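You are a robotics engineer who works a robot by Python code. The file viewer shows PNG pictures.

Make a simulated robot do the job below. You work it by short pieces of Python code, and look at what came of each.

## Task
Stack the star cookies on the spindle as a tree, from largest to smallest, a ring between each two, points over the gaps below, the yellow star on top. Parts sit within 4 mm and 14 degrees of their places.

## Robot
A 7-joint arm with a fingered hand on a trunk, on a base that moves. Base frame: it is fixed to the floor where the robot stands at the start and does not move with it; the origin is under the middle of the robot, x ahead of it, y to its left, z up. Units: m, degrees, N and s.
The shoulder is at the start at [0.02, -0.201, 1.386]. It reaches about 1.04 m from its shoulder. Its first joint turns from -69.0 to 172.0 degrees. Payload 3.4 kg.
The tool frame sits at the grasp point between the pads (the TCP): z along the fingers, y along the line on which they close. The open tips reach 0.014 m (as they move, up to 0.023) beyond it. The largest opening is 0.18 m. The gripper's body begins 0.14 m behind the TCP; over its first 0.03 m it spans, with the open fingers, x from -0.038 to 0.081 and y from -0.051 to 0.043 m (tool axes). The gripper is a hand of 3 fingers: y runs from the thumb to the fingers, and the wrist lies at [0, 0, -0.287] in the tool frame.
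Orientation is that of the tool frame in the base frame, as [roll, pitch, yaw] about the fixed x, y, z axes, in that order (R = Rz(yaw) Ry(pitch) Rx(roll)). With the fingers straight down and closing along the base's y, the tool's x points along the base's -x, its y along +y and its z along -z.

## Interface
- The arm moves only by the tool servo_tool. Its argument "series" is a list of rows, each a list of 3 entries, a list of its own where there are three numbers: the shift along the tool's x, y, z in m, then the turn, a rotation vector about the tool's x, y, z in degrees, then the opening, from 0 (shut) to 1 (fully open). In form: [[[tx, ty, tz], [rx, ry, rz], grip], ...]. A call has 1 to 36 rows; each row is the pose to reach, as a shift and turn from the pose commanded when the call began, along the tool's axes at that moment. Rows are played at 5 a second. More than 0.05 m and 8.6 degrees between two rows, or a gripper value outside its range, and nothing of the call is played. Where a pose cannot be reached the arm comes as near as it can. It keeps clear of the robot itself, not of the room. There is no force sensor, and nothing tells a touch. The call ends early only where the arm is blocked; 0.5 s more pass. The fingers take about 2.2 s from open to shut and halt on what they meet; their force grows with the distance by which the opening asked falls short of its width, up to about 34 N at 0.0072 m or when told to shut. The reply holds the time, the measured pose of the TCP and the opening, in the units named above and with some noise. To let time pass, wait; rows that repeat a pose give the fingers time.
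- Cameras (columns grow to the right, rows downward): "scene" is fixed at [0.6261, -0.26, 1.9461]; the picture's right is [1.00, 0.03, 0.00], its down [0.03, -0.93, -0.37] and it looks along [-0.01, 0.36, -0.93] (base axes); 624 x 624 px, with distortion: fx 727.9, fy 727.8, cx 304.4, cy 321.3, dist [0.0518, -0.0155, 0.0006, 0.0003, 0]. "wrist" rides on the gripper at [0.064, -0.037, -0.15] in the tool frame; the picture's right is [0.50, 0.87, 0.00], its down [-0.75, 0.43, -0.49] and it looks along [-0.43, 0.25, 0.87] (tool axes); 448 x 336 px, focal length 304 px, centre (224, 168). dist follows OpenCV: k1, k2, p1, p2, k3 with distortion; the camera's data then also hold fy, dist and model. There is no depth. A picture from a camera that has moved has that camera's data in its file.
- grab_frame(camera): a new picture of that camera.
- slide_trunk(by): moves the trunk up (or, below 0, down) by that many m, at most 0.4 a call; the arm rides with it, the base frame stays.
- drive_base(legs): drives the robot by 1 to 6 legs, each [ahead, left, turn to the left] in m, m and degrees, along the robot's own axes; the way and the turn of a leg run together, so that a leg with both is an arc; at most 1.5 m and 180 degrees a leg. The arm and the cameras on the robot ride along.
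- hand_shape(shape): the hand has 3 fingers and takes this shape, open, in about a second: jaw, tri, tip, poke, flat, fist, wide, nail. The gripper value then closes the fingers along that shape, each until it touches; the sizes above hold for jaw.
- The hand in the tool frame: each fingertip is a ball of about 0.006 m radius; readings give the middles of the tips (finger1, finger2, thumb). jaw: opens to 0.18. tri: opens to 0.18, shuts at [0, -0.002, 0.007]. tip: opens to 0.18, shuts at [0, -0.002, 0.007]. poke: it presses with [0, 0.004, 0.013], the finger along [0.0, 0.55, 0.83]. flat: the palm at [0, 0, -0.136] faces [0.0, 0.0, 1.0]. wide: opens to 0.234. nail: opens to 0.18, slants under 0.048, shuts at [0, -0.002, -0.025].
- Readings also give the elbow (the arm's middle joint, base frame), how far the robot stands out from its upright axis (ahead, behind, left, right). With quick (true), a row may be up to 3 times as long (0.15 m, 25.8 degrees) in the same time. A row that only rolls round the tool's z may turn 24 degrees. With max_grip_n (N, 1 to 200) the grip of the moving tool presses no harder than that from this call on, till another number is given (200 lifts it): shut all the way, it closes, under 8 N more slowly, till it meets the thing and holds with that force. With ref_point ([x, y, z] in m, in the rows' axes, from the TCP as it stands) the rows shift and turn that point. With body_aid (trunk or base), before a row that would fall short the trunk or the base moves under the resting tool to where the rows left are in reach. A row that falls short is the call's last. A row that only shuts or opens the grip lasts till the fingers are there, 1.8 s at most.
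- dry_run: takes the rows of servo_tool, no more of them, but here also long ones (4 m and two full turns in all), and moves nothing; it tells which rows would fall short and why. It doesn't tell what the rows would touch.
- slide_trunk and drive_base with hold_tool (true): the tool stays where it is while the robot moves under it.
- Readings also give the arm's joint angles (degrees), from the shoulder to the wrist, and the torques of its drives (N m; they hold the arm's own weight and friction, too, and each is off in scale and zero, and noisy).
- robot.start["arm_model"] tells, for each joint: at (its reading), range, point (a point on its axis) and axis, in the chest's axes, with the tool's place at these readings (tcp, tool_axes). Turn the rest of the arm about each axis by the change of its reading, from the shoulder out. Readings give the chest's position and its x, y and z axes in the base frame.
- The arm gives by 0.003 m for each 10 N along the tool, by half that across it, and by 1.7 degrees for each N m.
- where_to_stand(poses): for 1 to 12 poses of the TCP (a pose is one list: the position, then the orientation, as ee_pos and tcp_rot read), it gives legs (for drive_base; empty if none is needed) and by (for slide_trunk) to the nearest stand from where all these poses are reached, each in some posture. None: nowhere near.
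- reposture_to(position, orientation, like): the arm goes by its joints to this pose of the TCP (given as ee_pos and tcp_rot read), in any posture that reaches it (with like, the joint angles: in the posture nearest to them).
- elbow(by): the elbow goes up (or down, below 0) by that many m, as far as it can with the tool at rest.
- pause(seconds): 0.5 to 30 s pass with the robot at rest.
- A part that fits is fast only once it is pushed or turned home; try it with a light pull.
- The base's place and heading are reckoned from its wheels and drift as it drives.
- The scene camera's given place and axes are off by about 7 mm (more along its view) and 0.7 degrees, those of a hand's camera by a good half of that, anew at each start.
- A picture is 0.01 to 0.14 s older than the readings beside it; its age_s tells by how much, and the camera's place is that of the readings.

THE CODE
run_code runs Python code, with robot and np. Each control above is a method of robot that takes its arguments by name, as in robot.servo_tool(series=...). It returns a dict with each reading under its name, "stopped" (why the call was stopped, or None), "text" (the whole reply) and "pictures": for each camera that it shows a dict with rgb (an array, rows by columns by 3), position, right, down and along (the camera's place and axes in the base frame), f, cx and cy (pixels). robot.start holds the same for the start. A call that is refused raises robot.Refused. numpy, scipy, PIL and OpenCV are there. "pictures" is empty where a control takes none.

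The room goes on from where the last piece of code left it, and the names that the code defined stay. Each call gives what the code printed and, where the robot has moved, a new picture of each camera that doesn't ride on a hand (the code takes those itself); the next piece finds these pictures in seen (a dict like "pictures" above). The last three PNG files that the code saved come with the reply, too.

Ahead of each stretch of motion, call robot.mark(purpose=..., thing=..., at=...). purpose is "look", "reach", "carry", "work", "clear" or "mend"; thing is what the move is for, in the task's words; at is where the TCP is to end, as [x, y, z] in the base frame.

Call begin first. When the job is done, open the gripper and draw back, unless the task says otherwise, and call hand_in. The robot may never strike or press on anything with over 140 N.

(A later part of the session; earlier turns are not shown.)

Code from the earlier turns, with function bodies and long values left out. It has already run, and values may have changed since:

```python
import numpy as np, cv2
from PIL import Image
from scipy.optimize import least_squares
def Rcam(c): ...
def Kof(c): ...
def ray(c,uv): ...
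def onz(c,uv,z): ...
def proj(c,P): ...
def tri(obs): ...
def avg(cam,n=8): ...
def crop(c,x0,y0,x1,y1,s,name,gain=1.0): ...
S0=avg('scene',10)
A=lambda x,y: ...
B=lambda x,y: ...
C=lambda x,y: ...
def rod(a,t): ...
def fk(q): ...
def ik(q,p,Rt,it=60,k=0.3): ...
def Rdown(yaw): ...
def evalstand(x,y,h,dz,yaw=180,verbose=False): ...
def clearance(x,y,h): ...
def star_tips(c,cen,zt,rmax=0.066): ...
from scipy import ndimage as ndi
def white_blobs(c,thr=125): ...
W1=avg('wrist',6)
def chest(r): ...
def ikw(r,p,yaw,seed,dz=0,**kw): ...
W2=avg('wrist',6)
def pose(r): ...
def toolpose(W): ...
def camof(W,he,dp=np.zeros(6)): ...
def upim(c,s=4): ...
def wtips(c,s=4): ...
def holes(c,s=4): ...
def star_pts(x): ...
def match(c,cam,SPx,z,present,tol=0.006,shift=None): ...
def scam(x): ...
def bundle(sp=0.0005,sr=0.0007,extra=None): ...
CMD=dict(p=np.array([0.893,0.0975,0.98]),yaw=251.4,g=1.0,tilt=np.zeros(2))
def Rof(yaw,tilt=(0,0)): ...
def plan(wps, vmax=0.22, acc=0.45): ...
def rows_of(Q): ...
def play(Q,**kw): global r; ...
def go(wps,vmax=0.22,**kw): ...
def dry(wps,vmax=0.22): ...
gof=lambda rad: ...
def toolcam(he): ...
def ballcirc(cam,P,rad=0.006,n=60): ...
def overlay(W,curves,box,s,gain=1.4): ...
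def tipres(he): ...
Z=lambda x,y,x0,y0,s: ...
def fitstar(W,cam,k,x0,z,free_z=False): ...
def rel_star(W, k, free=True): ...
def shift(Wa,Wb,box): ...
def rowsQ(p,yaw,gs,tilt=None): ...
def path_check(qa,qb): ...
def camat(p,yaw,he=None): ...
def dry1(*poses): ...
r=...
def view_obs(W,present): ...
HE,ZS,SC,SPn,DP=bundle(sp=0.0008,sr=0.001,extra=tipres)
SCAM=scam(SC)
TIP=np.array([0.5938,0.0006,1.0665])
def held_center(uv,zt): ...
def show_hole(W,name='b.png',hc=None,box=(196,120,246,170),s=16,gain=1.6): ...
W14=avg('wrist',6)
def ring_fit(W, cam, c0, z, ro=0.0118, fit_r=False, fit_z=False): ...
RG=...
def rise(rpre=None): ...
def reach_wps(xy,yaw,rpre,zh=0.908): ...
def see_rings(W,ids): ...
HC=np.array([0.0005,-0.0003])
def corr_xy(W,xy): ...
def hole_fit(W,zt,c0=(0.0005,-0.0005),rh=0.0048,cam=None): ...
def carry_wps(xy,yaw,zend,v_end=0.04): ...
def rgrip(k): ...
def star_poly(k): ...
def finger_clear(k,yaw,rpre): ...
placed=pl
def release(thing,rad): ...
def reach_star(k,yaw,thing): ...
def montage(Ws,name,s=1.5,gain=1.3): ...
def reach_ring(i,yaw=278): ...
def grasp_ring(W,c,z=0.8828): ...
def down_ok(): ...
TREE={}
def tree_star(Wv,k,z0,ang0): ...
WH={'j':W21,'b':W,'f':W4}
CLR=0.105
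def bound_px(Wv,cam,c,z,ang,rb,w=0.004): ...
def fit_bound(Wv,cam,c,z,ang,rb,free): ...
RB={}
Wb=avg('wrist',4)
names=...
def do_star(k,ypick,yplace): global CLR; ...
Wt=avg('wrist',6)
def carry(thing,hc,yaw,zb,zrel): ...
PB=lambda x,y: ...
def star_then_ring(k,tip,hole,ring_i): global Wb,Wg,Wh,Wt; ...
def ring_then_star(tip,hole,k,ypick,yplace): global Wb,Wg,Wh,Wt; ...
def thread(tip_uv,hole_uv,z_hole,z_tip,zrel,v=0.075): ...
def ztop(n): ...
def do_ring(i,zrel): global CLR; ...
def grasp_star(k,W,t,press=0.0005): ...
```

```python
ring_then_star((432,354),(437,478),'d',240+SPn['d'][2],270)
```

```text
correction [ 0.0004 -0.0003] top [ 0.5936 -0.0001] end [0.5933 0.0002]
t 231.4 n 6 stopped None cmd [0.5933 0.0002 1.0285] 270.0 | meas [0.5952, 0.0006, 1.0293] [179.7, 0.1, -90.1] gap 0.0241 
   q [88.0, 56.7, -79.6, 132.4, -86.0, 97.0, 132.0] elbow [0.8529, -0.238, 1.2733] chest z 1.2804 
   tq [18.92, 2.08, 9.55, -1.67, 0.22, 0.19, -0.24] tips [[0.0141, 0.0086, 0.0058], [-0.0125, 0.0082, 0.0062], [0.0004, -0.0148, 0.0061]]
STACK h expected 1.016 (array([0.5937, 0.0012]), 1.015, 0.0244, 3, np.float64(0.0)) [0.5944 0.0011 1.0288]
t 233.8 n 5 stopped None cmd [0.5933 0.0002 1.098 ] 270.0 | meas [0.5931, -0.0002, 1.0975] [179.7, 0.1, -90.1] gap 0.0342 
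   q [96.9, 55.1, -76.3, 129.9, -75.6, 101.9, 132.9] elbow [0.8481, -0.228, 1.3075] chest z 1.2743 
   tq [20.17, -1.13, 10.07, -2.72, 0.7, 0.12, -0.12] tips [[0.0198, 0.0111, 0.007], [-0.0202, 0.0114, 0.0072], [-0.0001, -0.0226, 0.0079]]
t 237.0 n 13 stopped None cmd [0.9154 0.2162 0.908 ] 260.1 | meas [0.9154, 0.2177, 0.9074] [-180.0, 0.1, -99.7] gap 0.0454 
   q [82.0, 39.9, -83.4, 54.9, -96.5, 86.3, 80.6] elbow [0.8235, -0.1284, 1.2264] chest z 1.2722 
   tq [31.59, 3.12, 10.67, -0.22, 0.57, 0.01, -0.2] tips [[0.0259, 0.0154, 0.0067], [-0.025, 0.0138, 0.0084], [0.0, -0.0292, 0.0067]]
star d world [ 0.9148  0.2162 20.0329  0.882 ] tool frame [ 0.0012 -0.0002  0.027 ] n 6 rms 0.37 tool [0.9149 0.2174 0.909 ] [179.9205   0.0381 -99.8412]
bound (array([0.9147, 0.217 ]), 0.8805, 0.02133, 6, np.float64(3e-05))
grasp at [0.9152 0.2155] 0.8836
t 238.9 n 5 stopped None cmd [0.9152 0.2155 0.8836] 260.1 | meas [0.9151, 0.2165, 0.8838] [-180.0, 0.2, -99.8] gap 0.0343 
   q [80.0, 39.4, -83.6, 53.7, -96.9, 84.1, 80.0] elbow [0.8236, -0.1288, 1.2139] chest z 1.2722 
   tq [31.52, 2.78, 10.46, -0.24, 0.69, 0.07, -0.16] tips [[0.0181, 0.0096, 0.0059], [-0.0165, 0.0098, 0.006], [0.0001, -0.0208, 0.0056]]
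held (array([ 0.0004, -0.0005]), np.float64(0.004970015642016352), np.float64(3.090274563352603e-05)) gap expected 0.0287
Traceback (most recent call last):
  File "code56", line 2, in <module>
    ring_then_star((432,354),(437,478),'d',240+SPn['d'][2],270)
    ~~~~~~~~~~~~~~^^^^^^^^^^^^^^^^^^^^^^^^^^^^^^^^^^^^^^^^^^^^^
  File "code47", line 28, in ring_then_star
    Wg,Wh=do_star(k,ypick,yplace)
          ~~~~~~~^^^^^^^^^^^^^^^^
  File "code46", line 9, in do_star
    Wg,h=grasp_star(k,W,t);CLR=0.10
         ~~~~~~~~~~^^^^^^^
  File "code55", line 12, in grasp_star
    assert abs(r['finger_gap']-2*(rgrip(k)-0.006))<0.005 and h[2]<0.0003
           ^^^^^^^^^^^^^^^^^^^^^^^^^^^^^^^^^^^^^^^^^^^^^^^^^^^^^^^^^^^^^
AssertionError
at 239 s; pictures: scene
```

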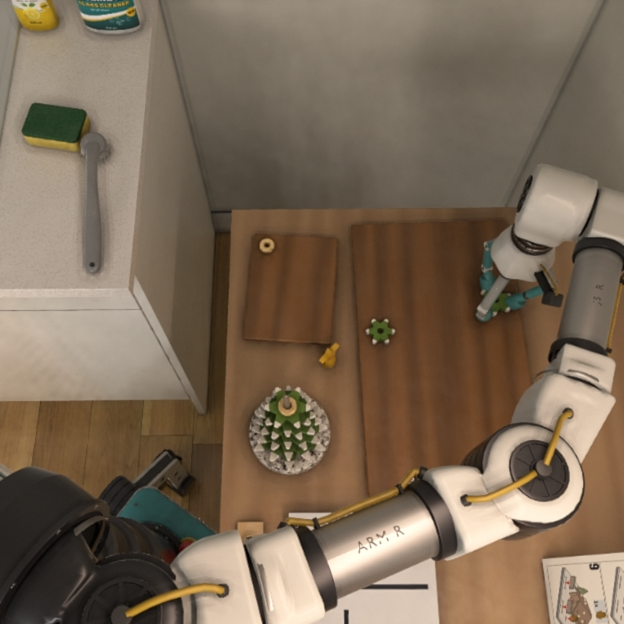

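```python
Wg=avg('wrist',6);crop(Wg,150,85,295,200,9,'a.png',1.5);montage([Wb,Wt,WH['d']],'c.png',1.8)
print(hole_fit(Wg,0.0032,rh=0.0051));print(fit_bound(Wg,camof(Wg,HE),SPn['d'],0.8805,SPn['d'][2],RB['d'],'z'),toolpose(Wg)[0])
```

```text
(array([ 0.0004, -0.0005]), np.float64(0.004975779880629965), np.float64(2.7066293235689272e-05))
(array([0.9158, 0.2175]), 0.8794, 0.02133, 6, np.float64(0.00011)) [0.9155 0.218  0.883 ]
at 239 s; pictures: a.png, c.png
```

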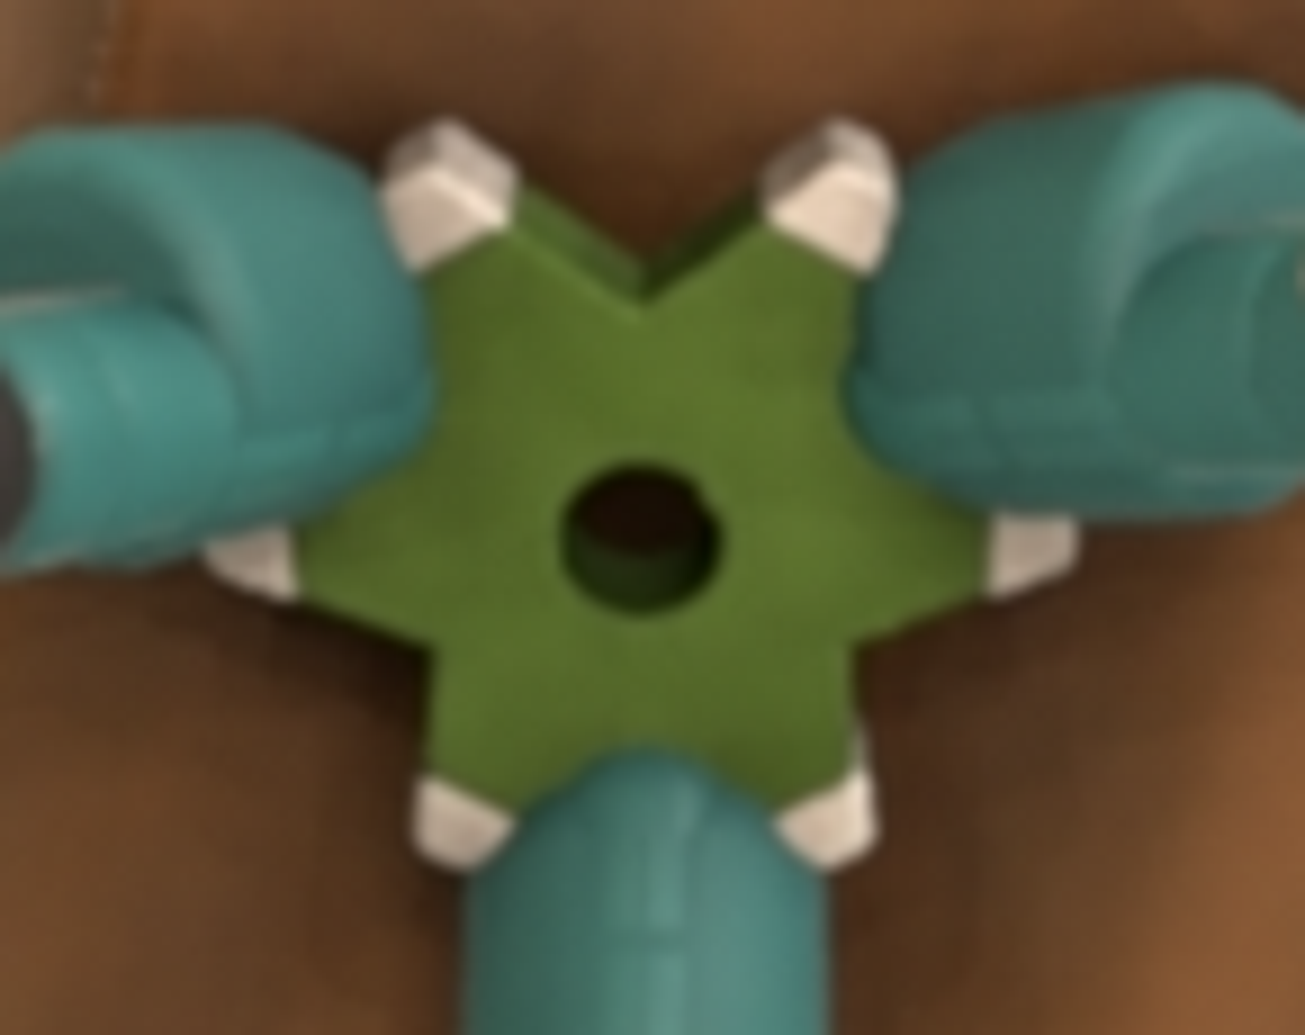

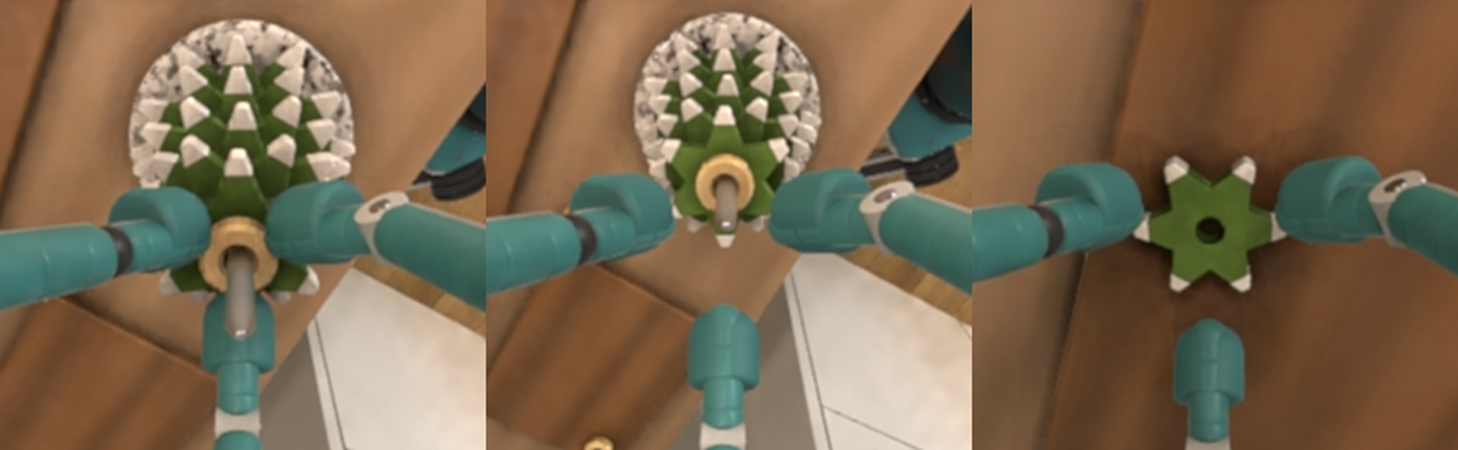

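```python
def grasp_star(k,W,t,press=0.0005):
    p,R=toolpose(W);d=(R@(t-np.r_[HC,0]));xy=CMD['p'][:2]+d[:2];z=float(np.clip(CMD['p'][2]-(t[2]-0.0035)-press,0.8824,0.8832))
    print('grasp at',xy,z);assert np.linalg.norm(d[:2])<0.006
    Q=plan([dict(p=[*xy,z+0.011],blend=0.004,v=0.08),dict(p=[*xy,z],v=0.035)])
    play(np.r_[Q,rowsQ([*xy,z],CMD['yaw'],[gof(rgrip(k)+0.004),0.0])],max_grip_n=8)
    Wg=avg('wrist',6);h=hole_fit(Wg,0.0032,rh=0.0051);rad=np.linalg.norm(np.array(r['fingertips'])[:,:2],axis=1).mean();print('held',h,rad,rgrip(k))
    assert abs(rad-rgrip(k))<0.003 and h[2]<0.0003
    return Wg,h[0]
CLR=0.10
Wh=carry(names['d'],hole_fit(Wg,0.0032,rh=0.0051)[0],270,0.0115,ztop(9)+0.0042)
```

```text
t 242.6 n 15 stopped None cmd [0.593  0.0012 1.0785] 270.0 | meas [0.5944, 0.0025, 1.0814] [179.9, 0.0, -90.2] gap 0.0327 
   q [88.4, 55.2, -74.2, 131.2, -81.9, 101.4, 132.9] elbow [0.8474, -0.2309, 1.2948] chest z 1.2975 
   tq [18.99, 0.49, 9.63, -1.77, 0.58, -0.01, -0.14] tips [[0.0177, 0.0108, 0.0058], [-0.0165, 0.0098, 0.006], [0.0003, -0.0202, 0.0062]]
tool [0.5938 0.0006 1.079 ] [179.8587  -0.0236 -90.2364] tip px pred [[221.2466 138.7689]]
at 243 s; pictures: scene, a.png, b.png
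```

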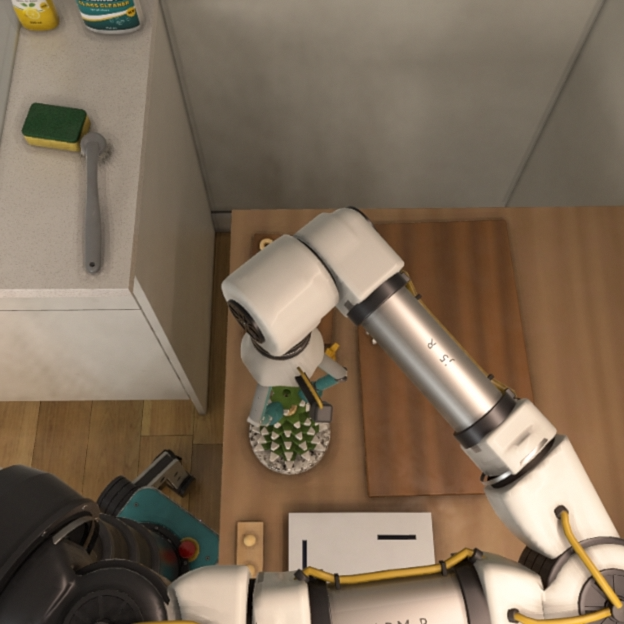

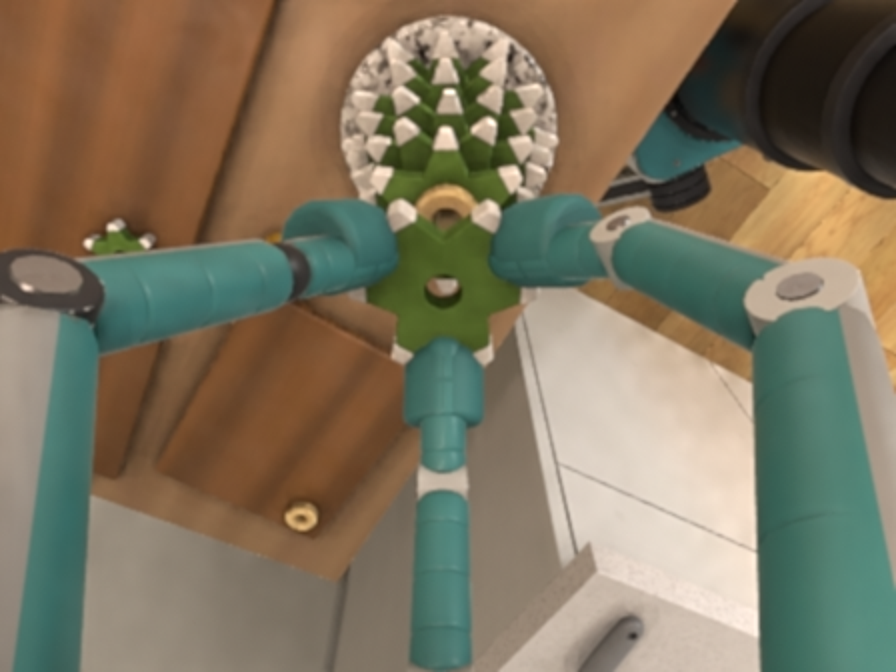

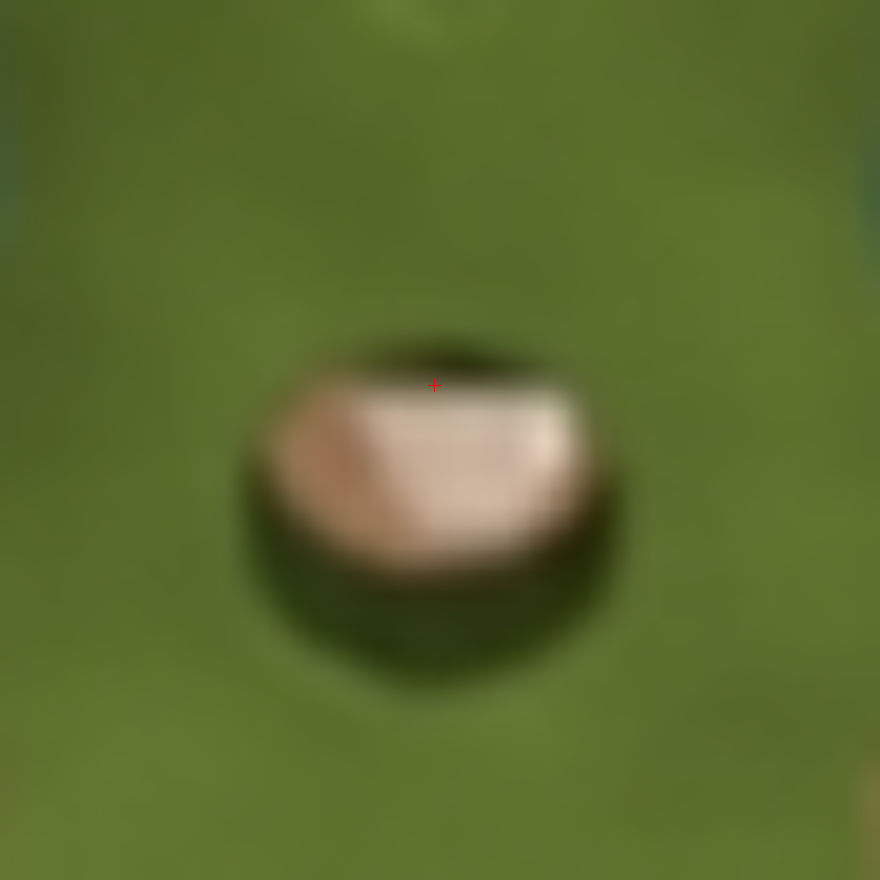

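```python
RG[0]+=[-0.003,-0.001]
def ztop(n): return 0.8893+0.018*(n-1)
star_then_ring('d',(455,334),(433,513),0)
```

```text
correction [ 0.0003 -0.0016] top [ 0.5933 -0.0004] end [ 0.5931 -0.0002]
t 244.1 n 5 stopped None cmd [ 0.5931 -0.0002  1.0375] 270.0 | meas [0.593, -0.0013, 1.0378] [179.9, 0.0, -90.2] gap 0.033 
   q [83.9, 56.4, -76.5, 132.7, -87.8, 98.3, 132.3] elbow [0.8484, -0.2397, 1.2753] chest z 1.2975 
   tq [18.19, 2.54, 9.19, -0.9, 0.72, 0.28, -0.18] tips [[0.0165, 0.0099, 0.0057], [-0.0165, 0.0098, 0.006], [0.0003, -0.0202, 0.0062]]
t 246.3 n 5 stopped None cmd [ 0.5931 -0.0002  1.098 ] 270.0 | meas [0.5948, -0.0013, 1.0967] [179.9, 0.0, -90.2] gap 0.0431 
   q [89.3, 55.1, -72.1, 130.8, -79.7, 103.2, 133.0] elbow [0.8466, -0.2287, 1.3018] chest z 1.2975 
   tq [20.34, 0.25, 9.81, -2.12, 0.68, 0.13, -0.14] tips [[0.0237, 0.0142, 0.0069], [-0.023, 0.0136, 0.0072], [-0.0001, -0.0272, 0.0069]]
STACK d expected 1.0332999999999999 (array([ 0.5927, -0.0006]), 1.0304, 0.02133, 6, np.float64(8e-05))
t 249.3 n 12 stopped None cmd [0.5503 0.313  0.908 ] 292.0 | meas [0.5482, 0.3122, 0.9108] [179.7, 0.1, -68.2] gap 0.0333 
   q [79.7, 15.0, -86.2, 74.4, -100.7, 87.8, 93.5] elbow [0.7297, 0.0043, 1.2184] chest z 1.2893 
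   tq [31.51, 0.43, 12.25, 0.16, 0.58, 0.0, -0.18] tips [[0.0213, 0.0121, 0.0081], [-0.0202, 0.012, 0.0081], [0.0001, -0.0231, 0.0085]]
ring 0 [0.5496 0.3123] diff [-0.0007 -0.0007] r 0.0122 e 0.00009
tool [0.549  0.3132 0.9099] [179.6598   0.0875 -68.1446]
t 251.4 n 6 stopped None cmd [0.5505 0.3125 0.882 ] 292.0 | meas [0.549, 0.3134, 0.8846] [179.7, 0.1, -68.2] gap 0.0259 
   q [77.8, 14.6, -87.1, 73.2, -102.0, 85.8, 92.9] elbow [0.727, 0.0045, 1.2051] chest z 1.2893 
   tq [32.22, 0.19, 12.34, 0.03, 0.63, 0.04, -0.19] tips [[0.0146, 0.0081, 0.0064], [-0.0132, 0.0074, 0.0056], [-0.0005, -0.017, 0.0062]]
held (array([ 0.0006, -0.0006]), np.float64(0.004543569177159834), np.float64(5.601432751445182e-05))
t 254.7 n 14 stopped None cmd [0.5928 0.0001 1.0775] 270.0 | meas [0.5941, 0.003, 1.0803] [-180.0, -0.1, -90.0] gap 0.0249 
   q [98.7, 55.3, -80.1, 130.4, -76.5, 99.6, 132.6] elbow [0.8489, -0.2283, 1.3031] chest z 1.2674 
   tq [18.91, -1.27, 9.31, -2.23, 0.56, -0.01, -0.16] tips [[0.0146, 0.0081, 0.0064], [-0.0132, 0.0074, 0.0056], [-0.0005, -0.017, 0.0062]]
tool [0.5929 0.003  1.0788] [-179.999    -0.0294  -89.8668] tip px pred [[221.9093 134.9139]]
at 255 s; pictures: scene, a.png, b.png, c.png
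```

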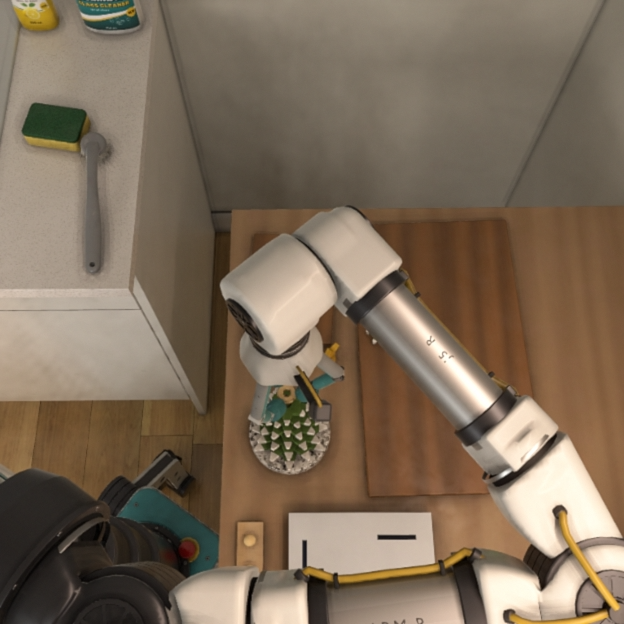

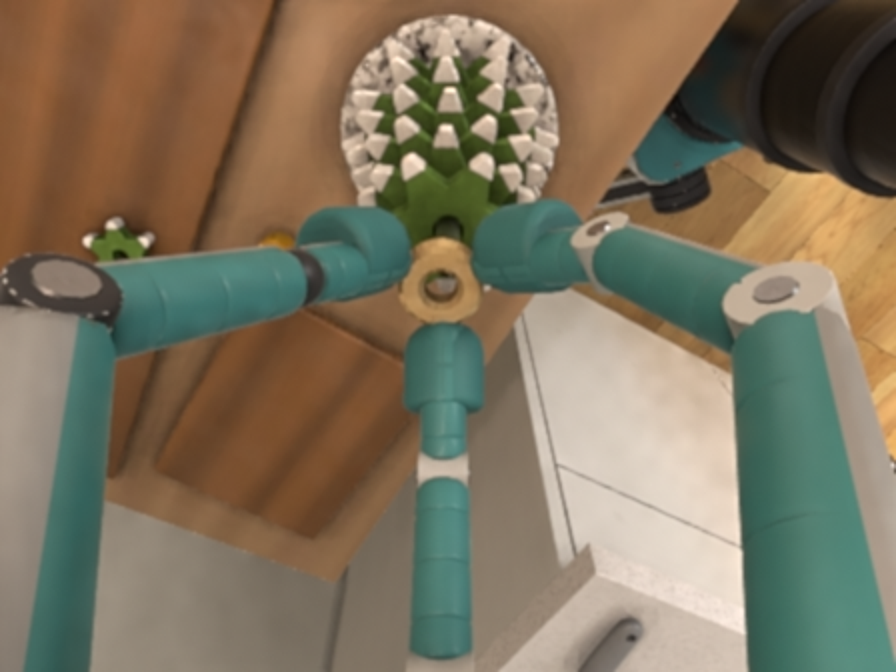

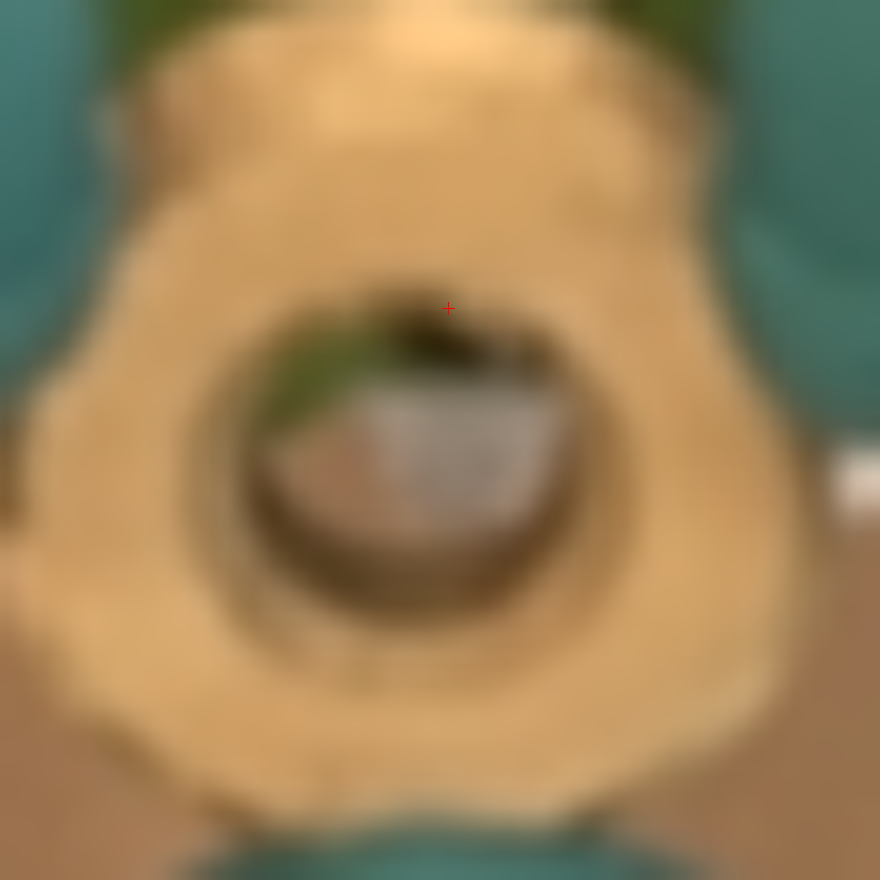

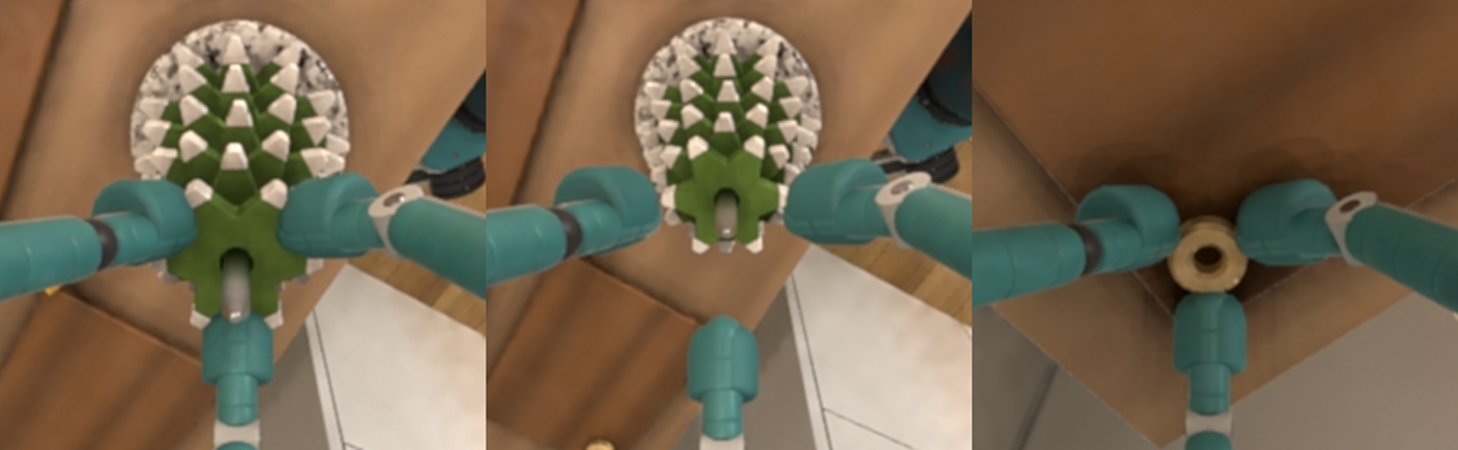

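```python
def ztop(n): return 0.8893+0.01785*(n-1)
ring_then_star((465,326),(415,465),'e',300+SPn['e'][2],300)
```

```text
correction [-0.0007 -0.0015] top [ 0.5922 -0.0013] end [ 0.592  -0.0009]
t 256.6 n 6 stopped None cmd [ 0.592  -0.0009  1.0446] 270.0 | meas [0.5925, -0.0005, 1.0465] [-180.0, 0.0, -89.9] gap 0.0259 
   q [95.0, 56.2, -81.9, 132.4, -81.2, 97.0, 132.9] elbow [0.8514, -0.2353, 1.2866] chest z 1.2674 
   tq [17.62, 0.55, 8.54, -1.81, 0.53, 0.06, -0.23] tips [[0.0134, 0.0068, 0.0061], [-0.0132, 0.0074, 0.0056], [-0.0005, -0.017, 0.0062]]
STACK d expected 1.0321 None [0.5919 0.0008 1.0448]
t 258.8 n 5 stopped None cmd [ 0.592  -0.0009  1.098 ] 270.0 | meas [0.5916, -0.001, 1.0987] [-180.0, 0.0, -90.0] gap 0.0337 
   q [99.8, 55.0, -77.9, 129.9, -74.1, 101.5, 133.0] elbow [0.8494, -0.2298, 1.3084] chest z 1.2673 
   tq [19.99, -0.89, 10.05, -2.5, 0.68, 0.11, -0.15] tips [[0.02, 0.0119, 0.0076], [-0.0195, 0.0116, 0.0084], [0.0001, -0.0232, 0.0075]]
t 261.4 n 10 stopped None cmd [0.7325 0.1619 0.908 ] 300.5 | meas [0.7346, 0.1627, 0.906] [-180.0, -0.1, -59.4] gap 0.0403 
   q [83.1, 47.3, -87.7, 93.9, -96.2, 86.6, 72.1] elbow [0.8418, -0.1767, 1.2216] chest z 1.263 
   tq [26.52, 2.33, 12.99, -0.28, 0.58, -0.02, -0.16] tips [[0.0236, 0.0146, 0.0081], [-0.023, 0.0138, 0.0086], [0.0003, -0.0263, 0.0076]]
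star e world [0.7344 0.1619 0.7425 0.8812] tool frame [-0.0001  0.0023  0.0259] n 6 rms 0.43 tool [0.7364 0.1631 0.907 ] [179.9583  -0.1167 -59.4209]
bound (array([0.734 , 0.1624]), 0.8805, 0.01819, 6, np.float64(7e-05))
grasp at [0.73  0.161] 0.8832
t 263.3 n 5 stopped None cmd [0.73   0.161  0.8832] 300.5 | meas [0.7293, 0.161, 0.8839] [-180.0, 0.0, -59.4] gap 0.0326 
   q [81.1, 46.9, -88.3, 93.9, -97.8, 84.7, 72.6] elbow [0.8374, -0.1765, 1.212] chest z 1.263 
   tq [27.61, 2.87, 13.24, -0.23, 0.64, 0.11, -0.14] tips [[0.016, 0.0089, 0.0054], [-0.0157, 0.0086, 0.0056], [0.0001, -0.0193, 0.0055]]
held (array([ 0.0002, -0.0007]), np.float64(0.005117217011072786), np.float64(3.2086791700223355e-05)) 0.018503372476991506 0.018381868010182604
t 266.4 n 12 stopped None cmd [0.5928 0.0006 1.0785] 300.0 | meas [0.5944, 0.0016, 1.0795] [180.0, -0.2, -60.0] gap 0.0315 
   q [95.6, 55.0, -77.1, 130.5, -77.4, 101.1, 102.8] elbow [0.8475, -0.2261, 1.2952] chest z 1.2703 
   tq [19.0, 0.17, 9.67, -1.97, 0.58, 0.01, -0.15] tips [[0.016, 0.0105, 0.0058], [-0.0157, 0.0086, 0.0056], [0.0001, -0.0193, 0.0055]]
tool [0.5943 0.0008 1.0782] [179.8669  -0.1965 -59.8282] tip px pred [[221.9403 139.966 ]]
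at 266 s; pictures: scene, a.png, b.png, c.png
```

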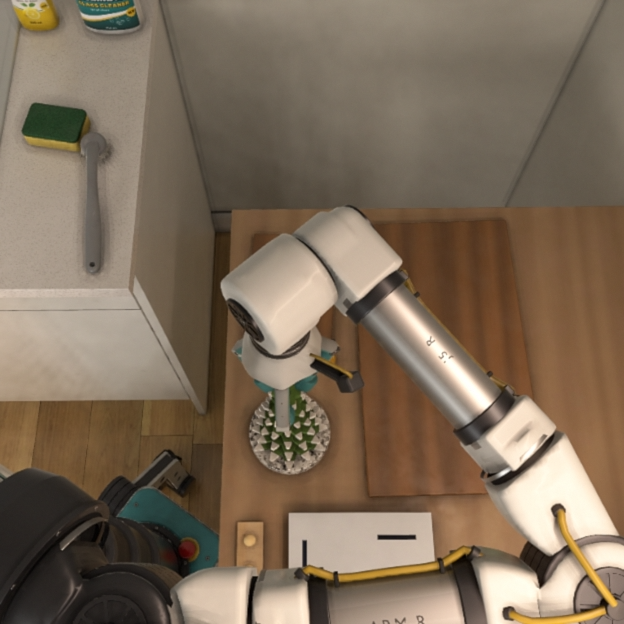

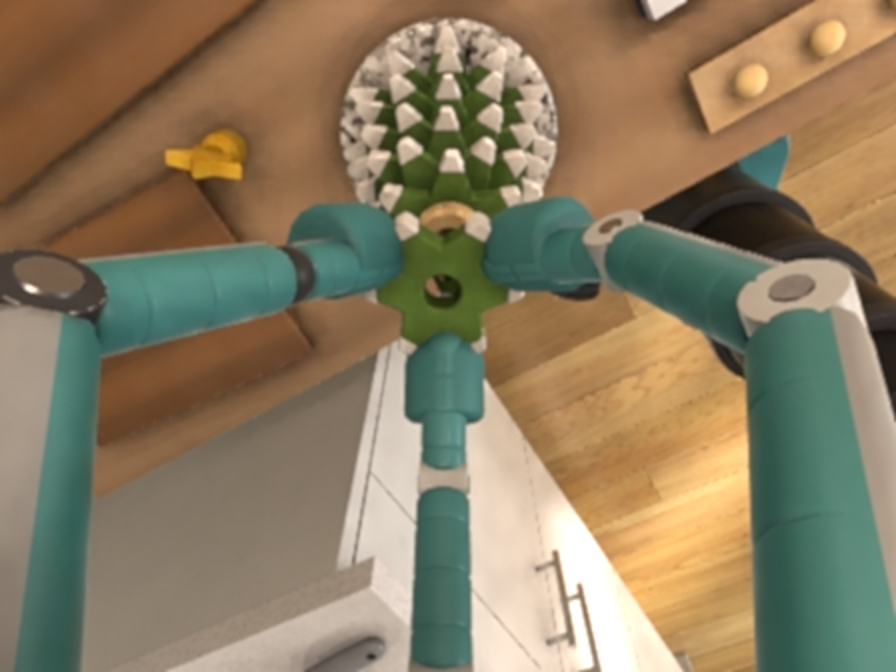

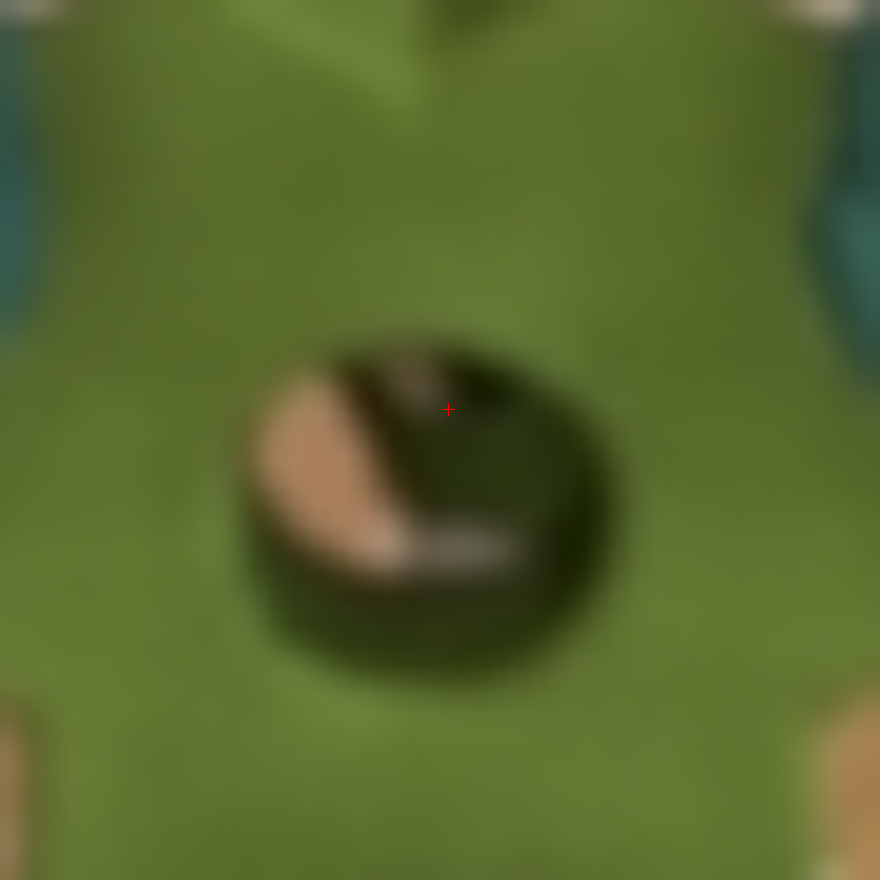

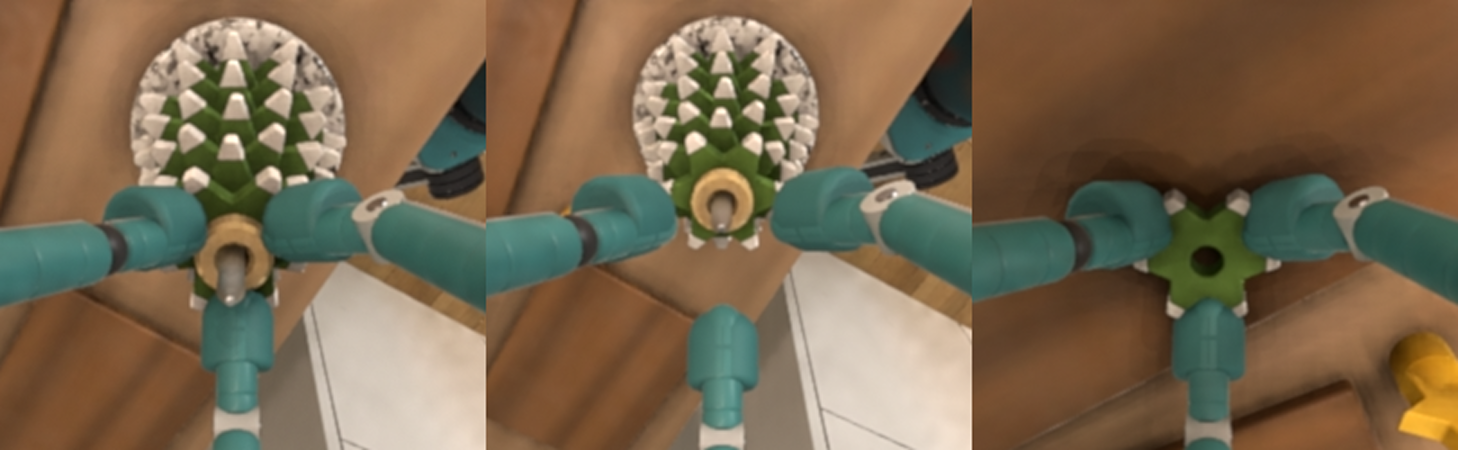

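```python
We=Wg
thread(PB(430,378),PB(432,517),0.0032,0.012,ztop(10)+0.0042);down_ok()
Wb=avg('wrist',4)
release(names['e'],rgrip('e')+0.007);placed.append('e')
Wt=avg('wrist',8);TREE['e']=Wt
print(fit_bound(Wt,camof(Wt,HE),TIP,ztop(10),0,RB['e'],'z'))
def yellow_box(W,m=6):
    I=W['rgb'];y=(I[...,0]>90)&(I[...,2]<0.25*I[...,0])&(I[...,1]<0.85*I[...,0])&(I[...,1]>0.6*I[...,0]);lab,n=ndi.label(y)
    l=np.bincount(lab[lab>0]).argmax();yy,xx=np.nonzero(lab==l);return int(xx.mean()),int(yy.mean())
YV={'W14':W14,'We':We,'Wt':Wt,'W1':W1,'W2':W2,'S0':S0}
tiles=[];YB={}
for n,W in YV.items():
    cx,cy=yellow_box(W);s=8 if n in('W14','We') else 12;h=240//s
    if n=='We': s=6;h=40
    x0=int(np.clip(cx-h,0,W['rgb'].shape[1]-2*h));y0=int(np.clip(cy-h,0,W['rgb'].shape[0]-2*h));YB[n]=(x0,y0,s)
    tiles.append(overlay(W,[],(x0,y0,x0+2*h,y0+2*h),s,1.35))
Image.fromarray(np.vstack([np.hstack(tiles[:3]),np.hstack(tiles[3:])])).save('b.png');print(YB)
crop(Wt,0,0,448,336,3,'a.png',1.3)
```

```text
correction [ 0.0003 -0.    ] top [0.5931 0.0006] end [0.5931 0.0005]
t 267.8 n 4 stopped None cmd [0.5931 0.0005 1.0541] 300.0 | meas [0.593, 0.0003, 1.0537] [180.0, -0.2, -60.0] gap 0.0304 
   q [92.9, 55.8, -78.4, 131.7, -80.7, 99.4, 102.6] elbow [0.8506, -0.2304, 1.2845] chest z 1.2703 
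   tq [18.93, 0.84, 10.1, -1.94, 0.49, 0.07, -0.18] tips [[0.016, 0.0105, 0.0058], [-0.0154, 0.0108, 0.0061], [0.0001, -0.0193, 0.0055]]
t 270.1 n 5 stopped None cmd [0.5931 0.0005 1.098 ] 300.0 | meas [0.5935, 0.001, 1.099] [180.0, -0.2, -60.0] gap 0.0376 
   q [96.9, 54.6, -75.2, 129.5, -74.9, 103.0, 103.0] elbow [0.849, -0.2265, 1.3018] chest z 1.2703 
   tq [20.22, -1.02, 10.21, -2.65, 0.67, 0.13, -0.17] tips [[0.0208, 0.0127, 0.0068], [-0.0225, 0.0133, 0.0077], [-0.0006, -0.0249, 0.0074]]
(array([0.592 , 0.0021]), 1.0493, 0.01819, 5, np.float64(3e-05))
{'W14': (54, 172, 8), 'We': (310, 181, 6), 'Wt': (91, 54, 12), 'W1': (362, 165, 12), 'W2': (401, 111, 12), 'S0': (20, 0, 12)}
at 270 s; pictures: scene, b.png, a.png
```

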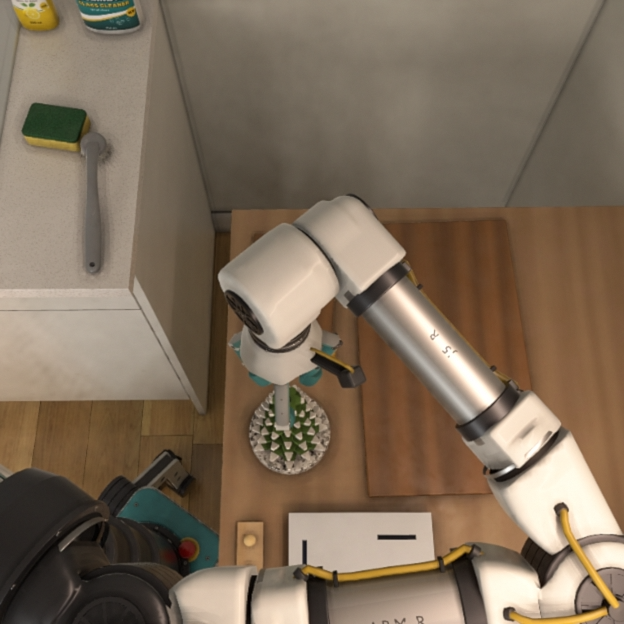

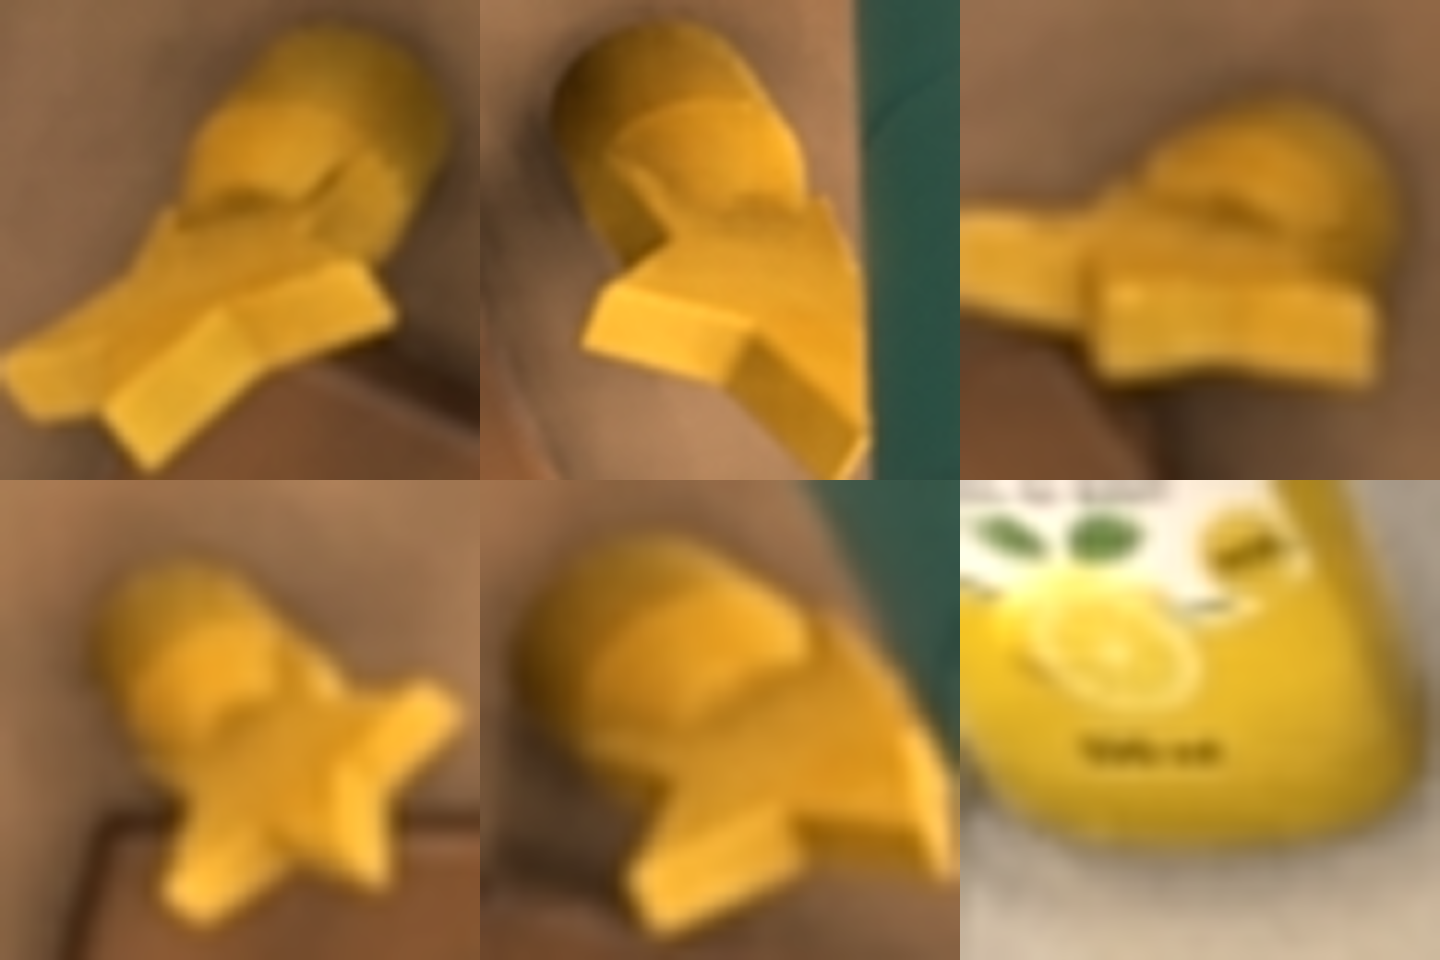

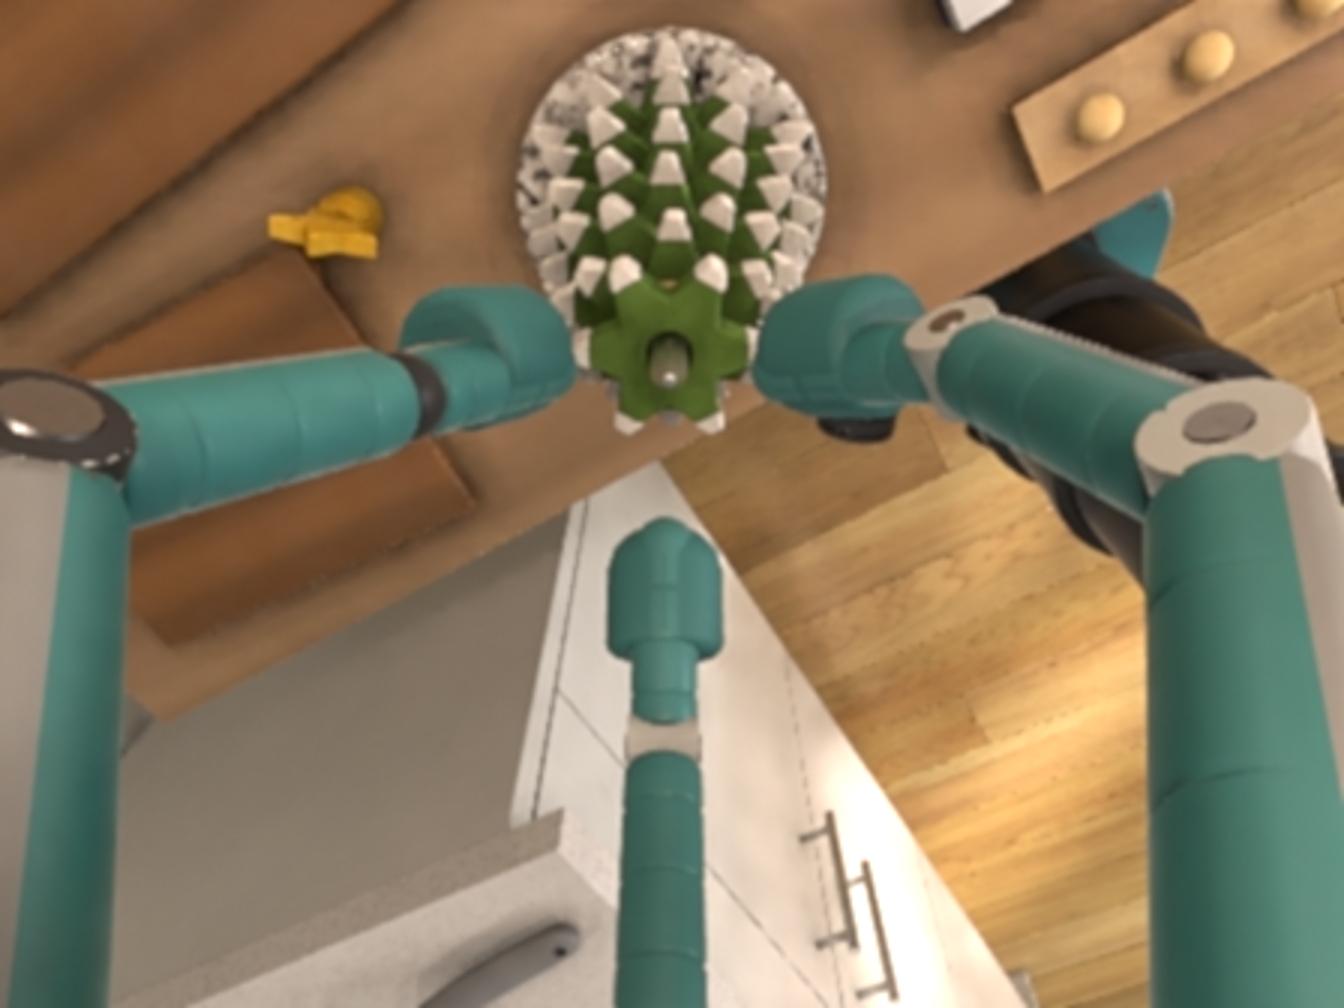

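```python
def ypt(x,i,side):
    cx,cy,phi,t,zc,R,ri=x[:7];u=np.array([np.cos(phi),np.sin(phi),0]);n=np.array([-np.sin(phi),np.cos(phi),0])
    a=np.radians(36*i);rad=R if i%2==0 else ri
    return np.array([cx,cy,zc])+u*rad*np.sin(a)+[0,0,rad*np.cos(a)]+n*side*t/2
cW14=camof(W14,HE);cWe=camof(We,HE);cWt=camof(Wt,HE)
a14=lambda x,y:Z(x,y,45,165,14);ae=lambda x,y:Z(x-480,y,310,181,6);at=lambda x,y:Z(x-960,y,91,54,12);aS=lambda x,y:Z(x,y,235,320,8)
yo=[(0,0,1,a14(305,815)),(0,0,-1,a14(388,925)),(0,2,1,a14(755,548)),(0,2,-1,a14(822,655)),(0,-2,1,a14(113,740)),(0,-2,-1,a14(190,838)),(0,1,1,a14(515,635)),(0,1,-1,a14(595,735)),(0,4,1,a14(770,350)),(0,-4,1,a14(425,462)),
(1,-2,1,ae(608,285)),(1,-2,-1,ae(582,345)),(1,-1,1,ae(755,325)),(1,-1,-1,ae(722,386)),(1,-4,1,ae(607,149)),(1,-3,1,ae(672,236)),
(2,0,1,at(1103,287)),(2,0,-1,at(1100,381)),(2,2,1,at(1376,294)),(2,2,-1,at(1373,386)),(2,-2,1,B(270,214)),(2,-2,-1,B(268,238)),
(3,2,1,aS(700,348)),(3,2,-1,aS(668,322)),(3,-2,1,aS(838,205)),(3,-2,-1,aS(805,180)),(3,0,1,aS(776,247)),(3,0,-1,aS(742,225))]
CS=[cW14,cWe,cWt,SCAM]
def yres(x):
    o=[]
    for v,i,s,uv in yo: o.append(proj(CS[v],ypt(x,i,s)-x[7+3*v:10+3*v])[0]-uv)
    return np.r_[np.ravel(o)/0.4,x[7:]/0.001]
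s=least_squares(yres,np.r_[0.655,0.118,np.radians(240),0.008,0.905,0.022,0.01,np.zeros(12)],x_scale=np.r_[1e-3,1e-3,.05,np.full(16,1e-3)],loss='soft_l1');YX=s.x
print(YX[:7],np.degrees(YX[2]));print(YX[7:].reshape(4,3));print(np.abs(s.fun[:-12]).max()*0.4)
def ycurves(cam,x,rc,z0,z1,d=np.zeros(3)):
    a=np.linspace(0,2*np.pi,60);cs=[]
    for s_ in (1,-1): cs.append((proj(cam,[ypt(x,i,s_)-d for i in range(11)]),(255,0,0)))
    for z in (z0,z1): cs.append((proj(cam,np.c_[x[0]+rc*np.cos(a),x[1]+rc*np.sin(a),np.full(60,z)]-d),(0,0,255)))
    return cs
# cylinder from rim points
cyl=[(1,0,ae(553,115)),(1,0,ae(570,65)),(1,0,ae(615,32)),(1,0,ae(665,20)),(1,0,ae(710,32)),(1,1,ae(625,130)),(1,1,ae(660,108)),(1,1,ae(705,98)),(1,1,ae(750,105)),(1,1,ae(790,140)),(1,1,ae(805,185)),
(0,0,a14(620,165)),(0,0,a14(720,135)),(0,0,a14(840,185)),(0,0,a14(915,310)),(0,1,a14(470,350)),(0,1,a14(545,282)),(0,1,a14(650,278)),(0,1,a14(740,320)),(2,0,at(1290,98)),(2,0,at(1365,135)),(2,0,at(1398,215)),(2,1,at(1240,135)),(2,1,at(1160,165))]
def cres(y): return [np.linalg.norm(onz(CS[v],uv,y[1+l]-YX[9+3*v])[0][:2]+YX[7+3*v:9+3*v]-YX[:2])-y[0] for v,l,uv in cyl]
s2=least_squares(cres,[0.012,0.867,0.89],x_scale=1e-3);YC=s2.x;print(YC,np.round(s2.fun,4))
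tiles=[]
for v,(n,W) in enumerate((('W14',W14),('We',We),('Wt',Wt))):
    x0,y0,sc=YB[n];h=240//sc;tiles.append(overlay(W,ycurves(CS[v],YX,*YC,YX[7+3*v:10+3*v]),(x0,y0,x0+2*h,y0+2*h),sc,1.35))
Image.fromarray(np.hstack(tiles)).save('b.png')
```

```text
[0.651  0.117  3.9874 0.0075 0.8968 0.0206 0.0105] 228.4591945544459
[[ 0.     -0.0001 -0.0002]
 [ 0.0001 -0.      0.0003]
 [ 0.0006  0.     -0.0001]
 [-0.0008  0.0001  0.    ]]
0.8756996287750667
[0.0107 0.8622 0.8776] [-0.     -0.0001 -0.0003 -0.0003 -0.0004  0.0003  0.0003  0.0001 -0.0002 -0.0004  0.0009 -0.0001  0.0005  0.0001  0.0001  0.0001  0.0003  0.0002 -0.0002
  0.      0.0004  0.0001 -0.0008 -0.0007]
at 270 s; pictures: b.png
```

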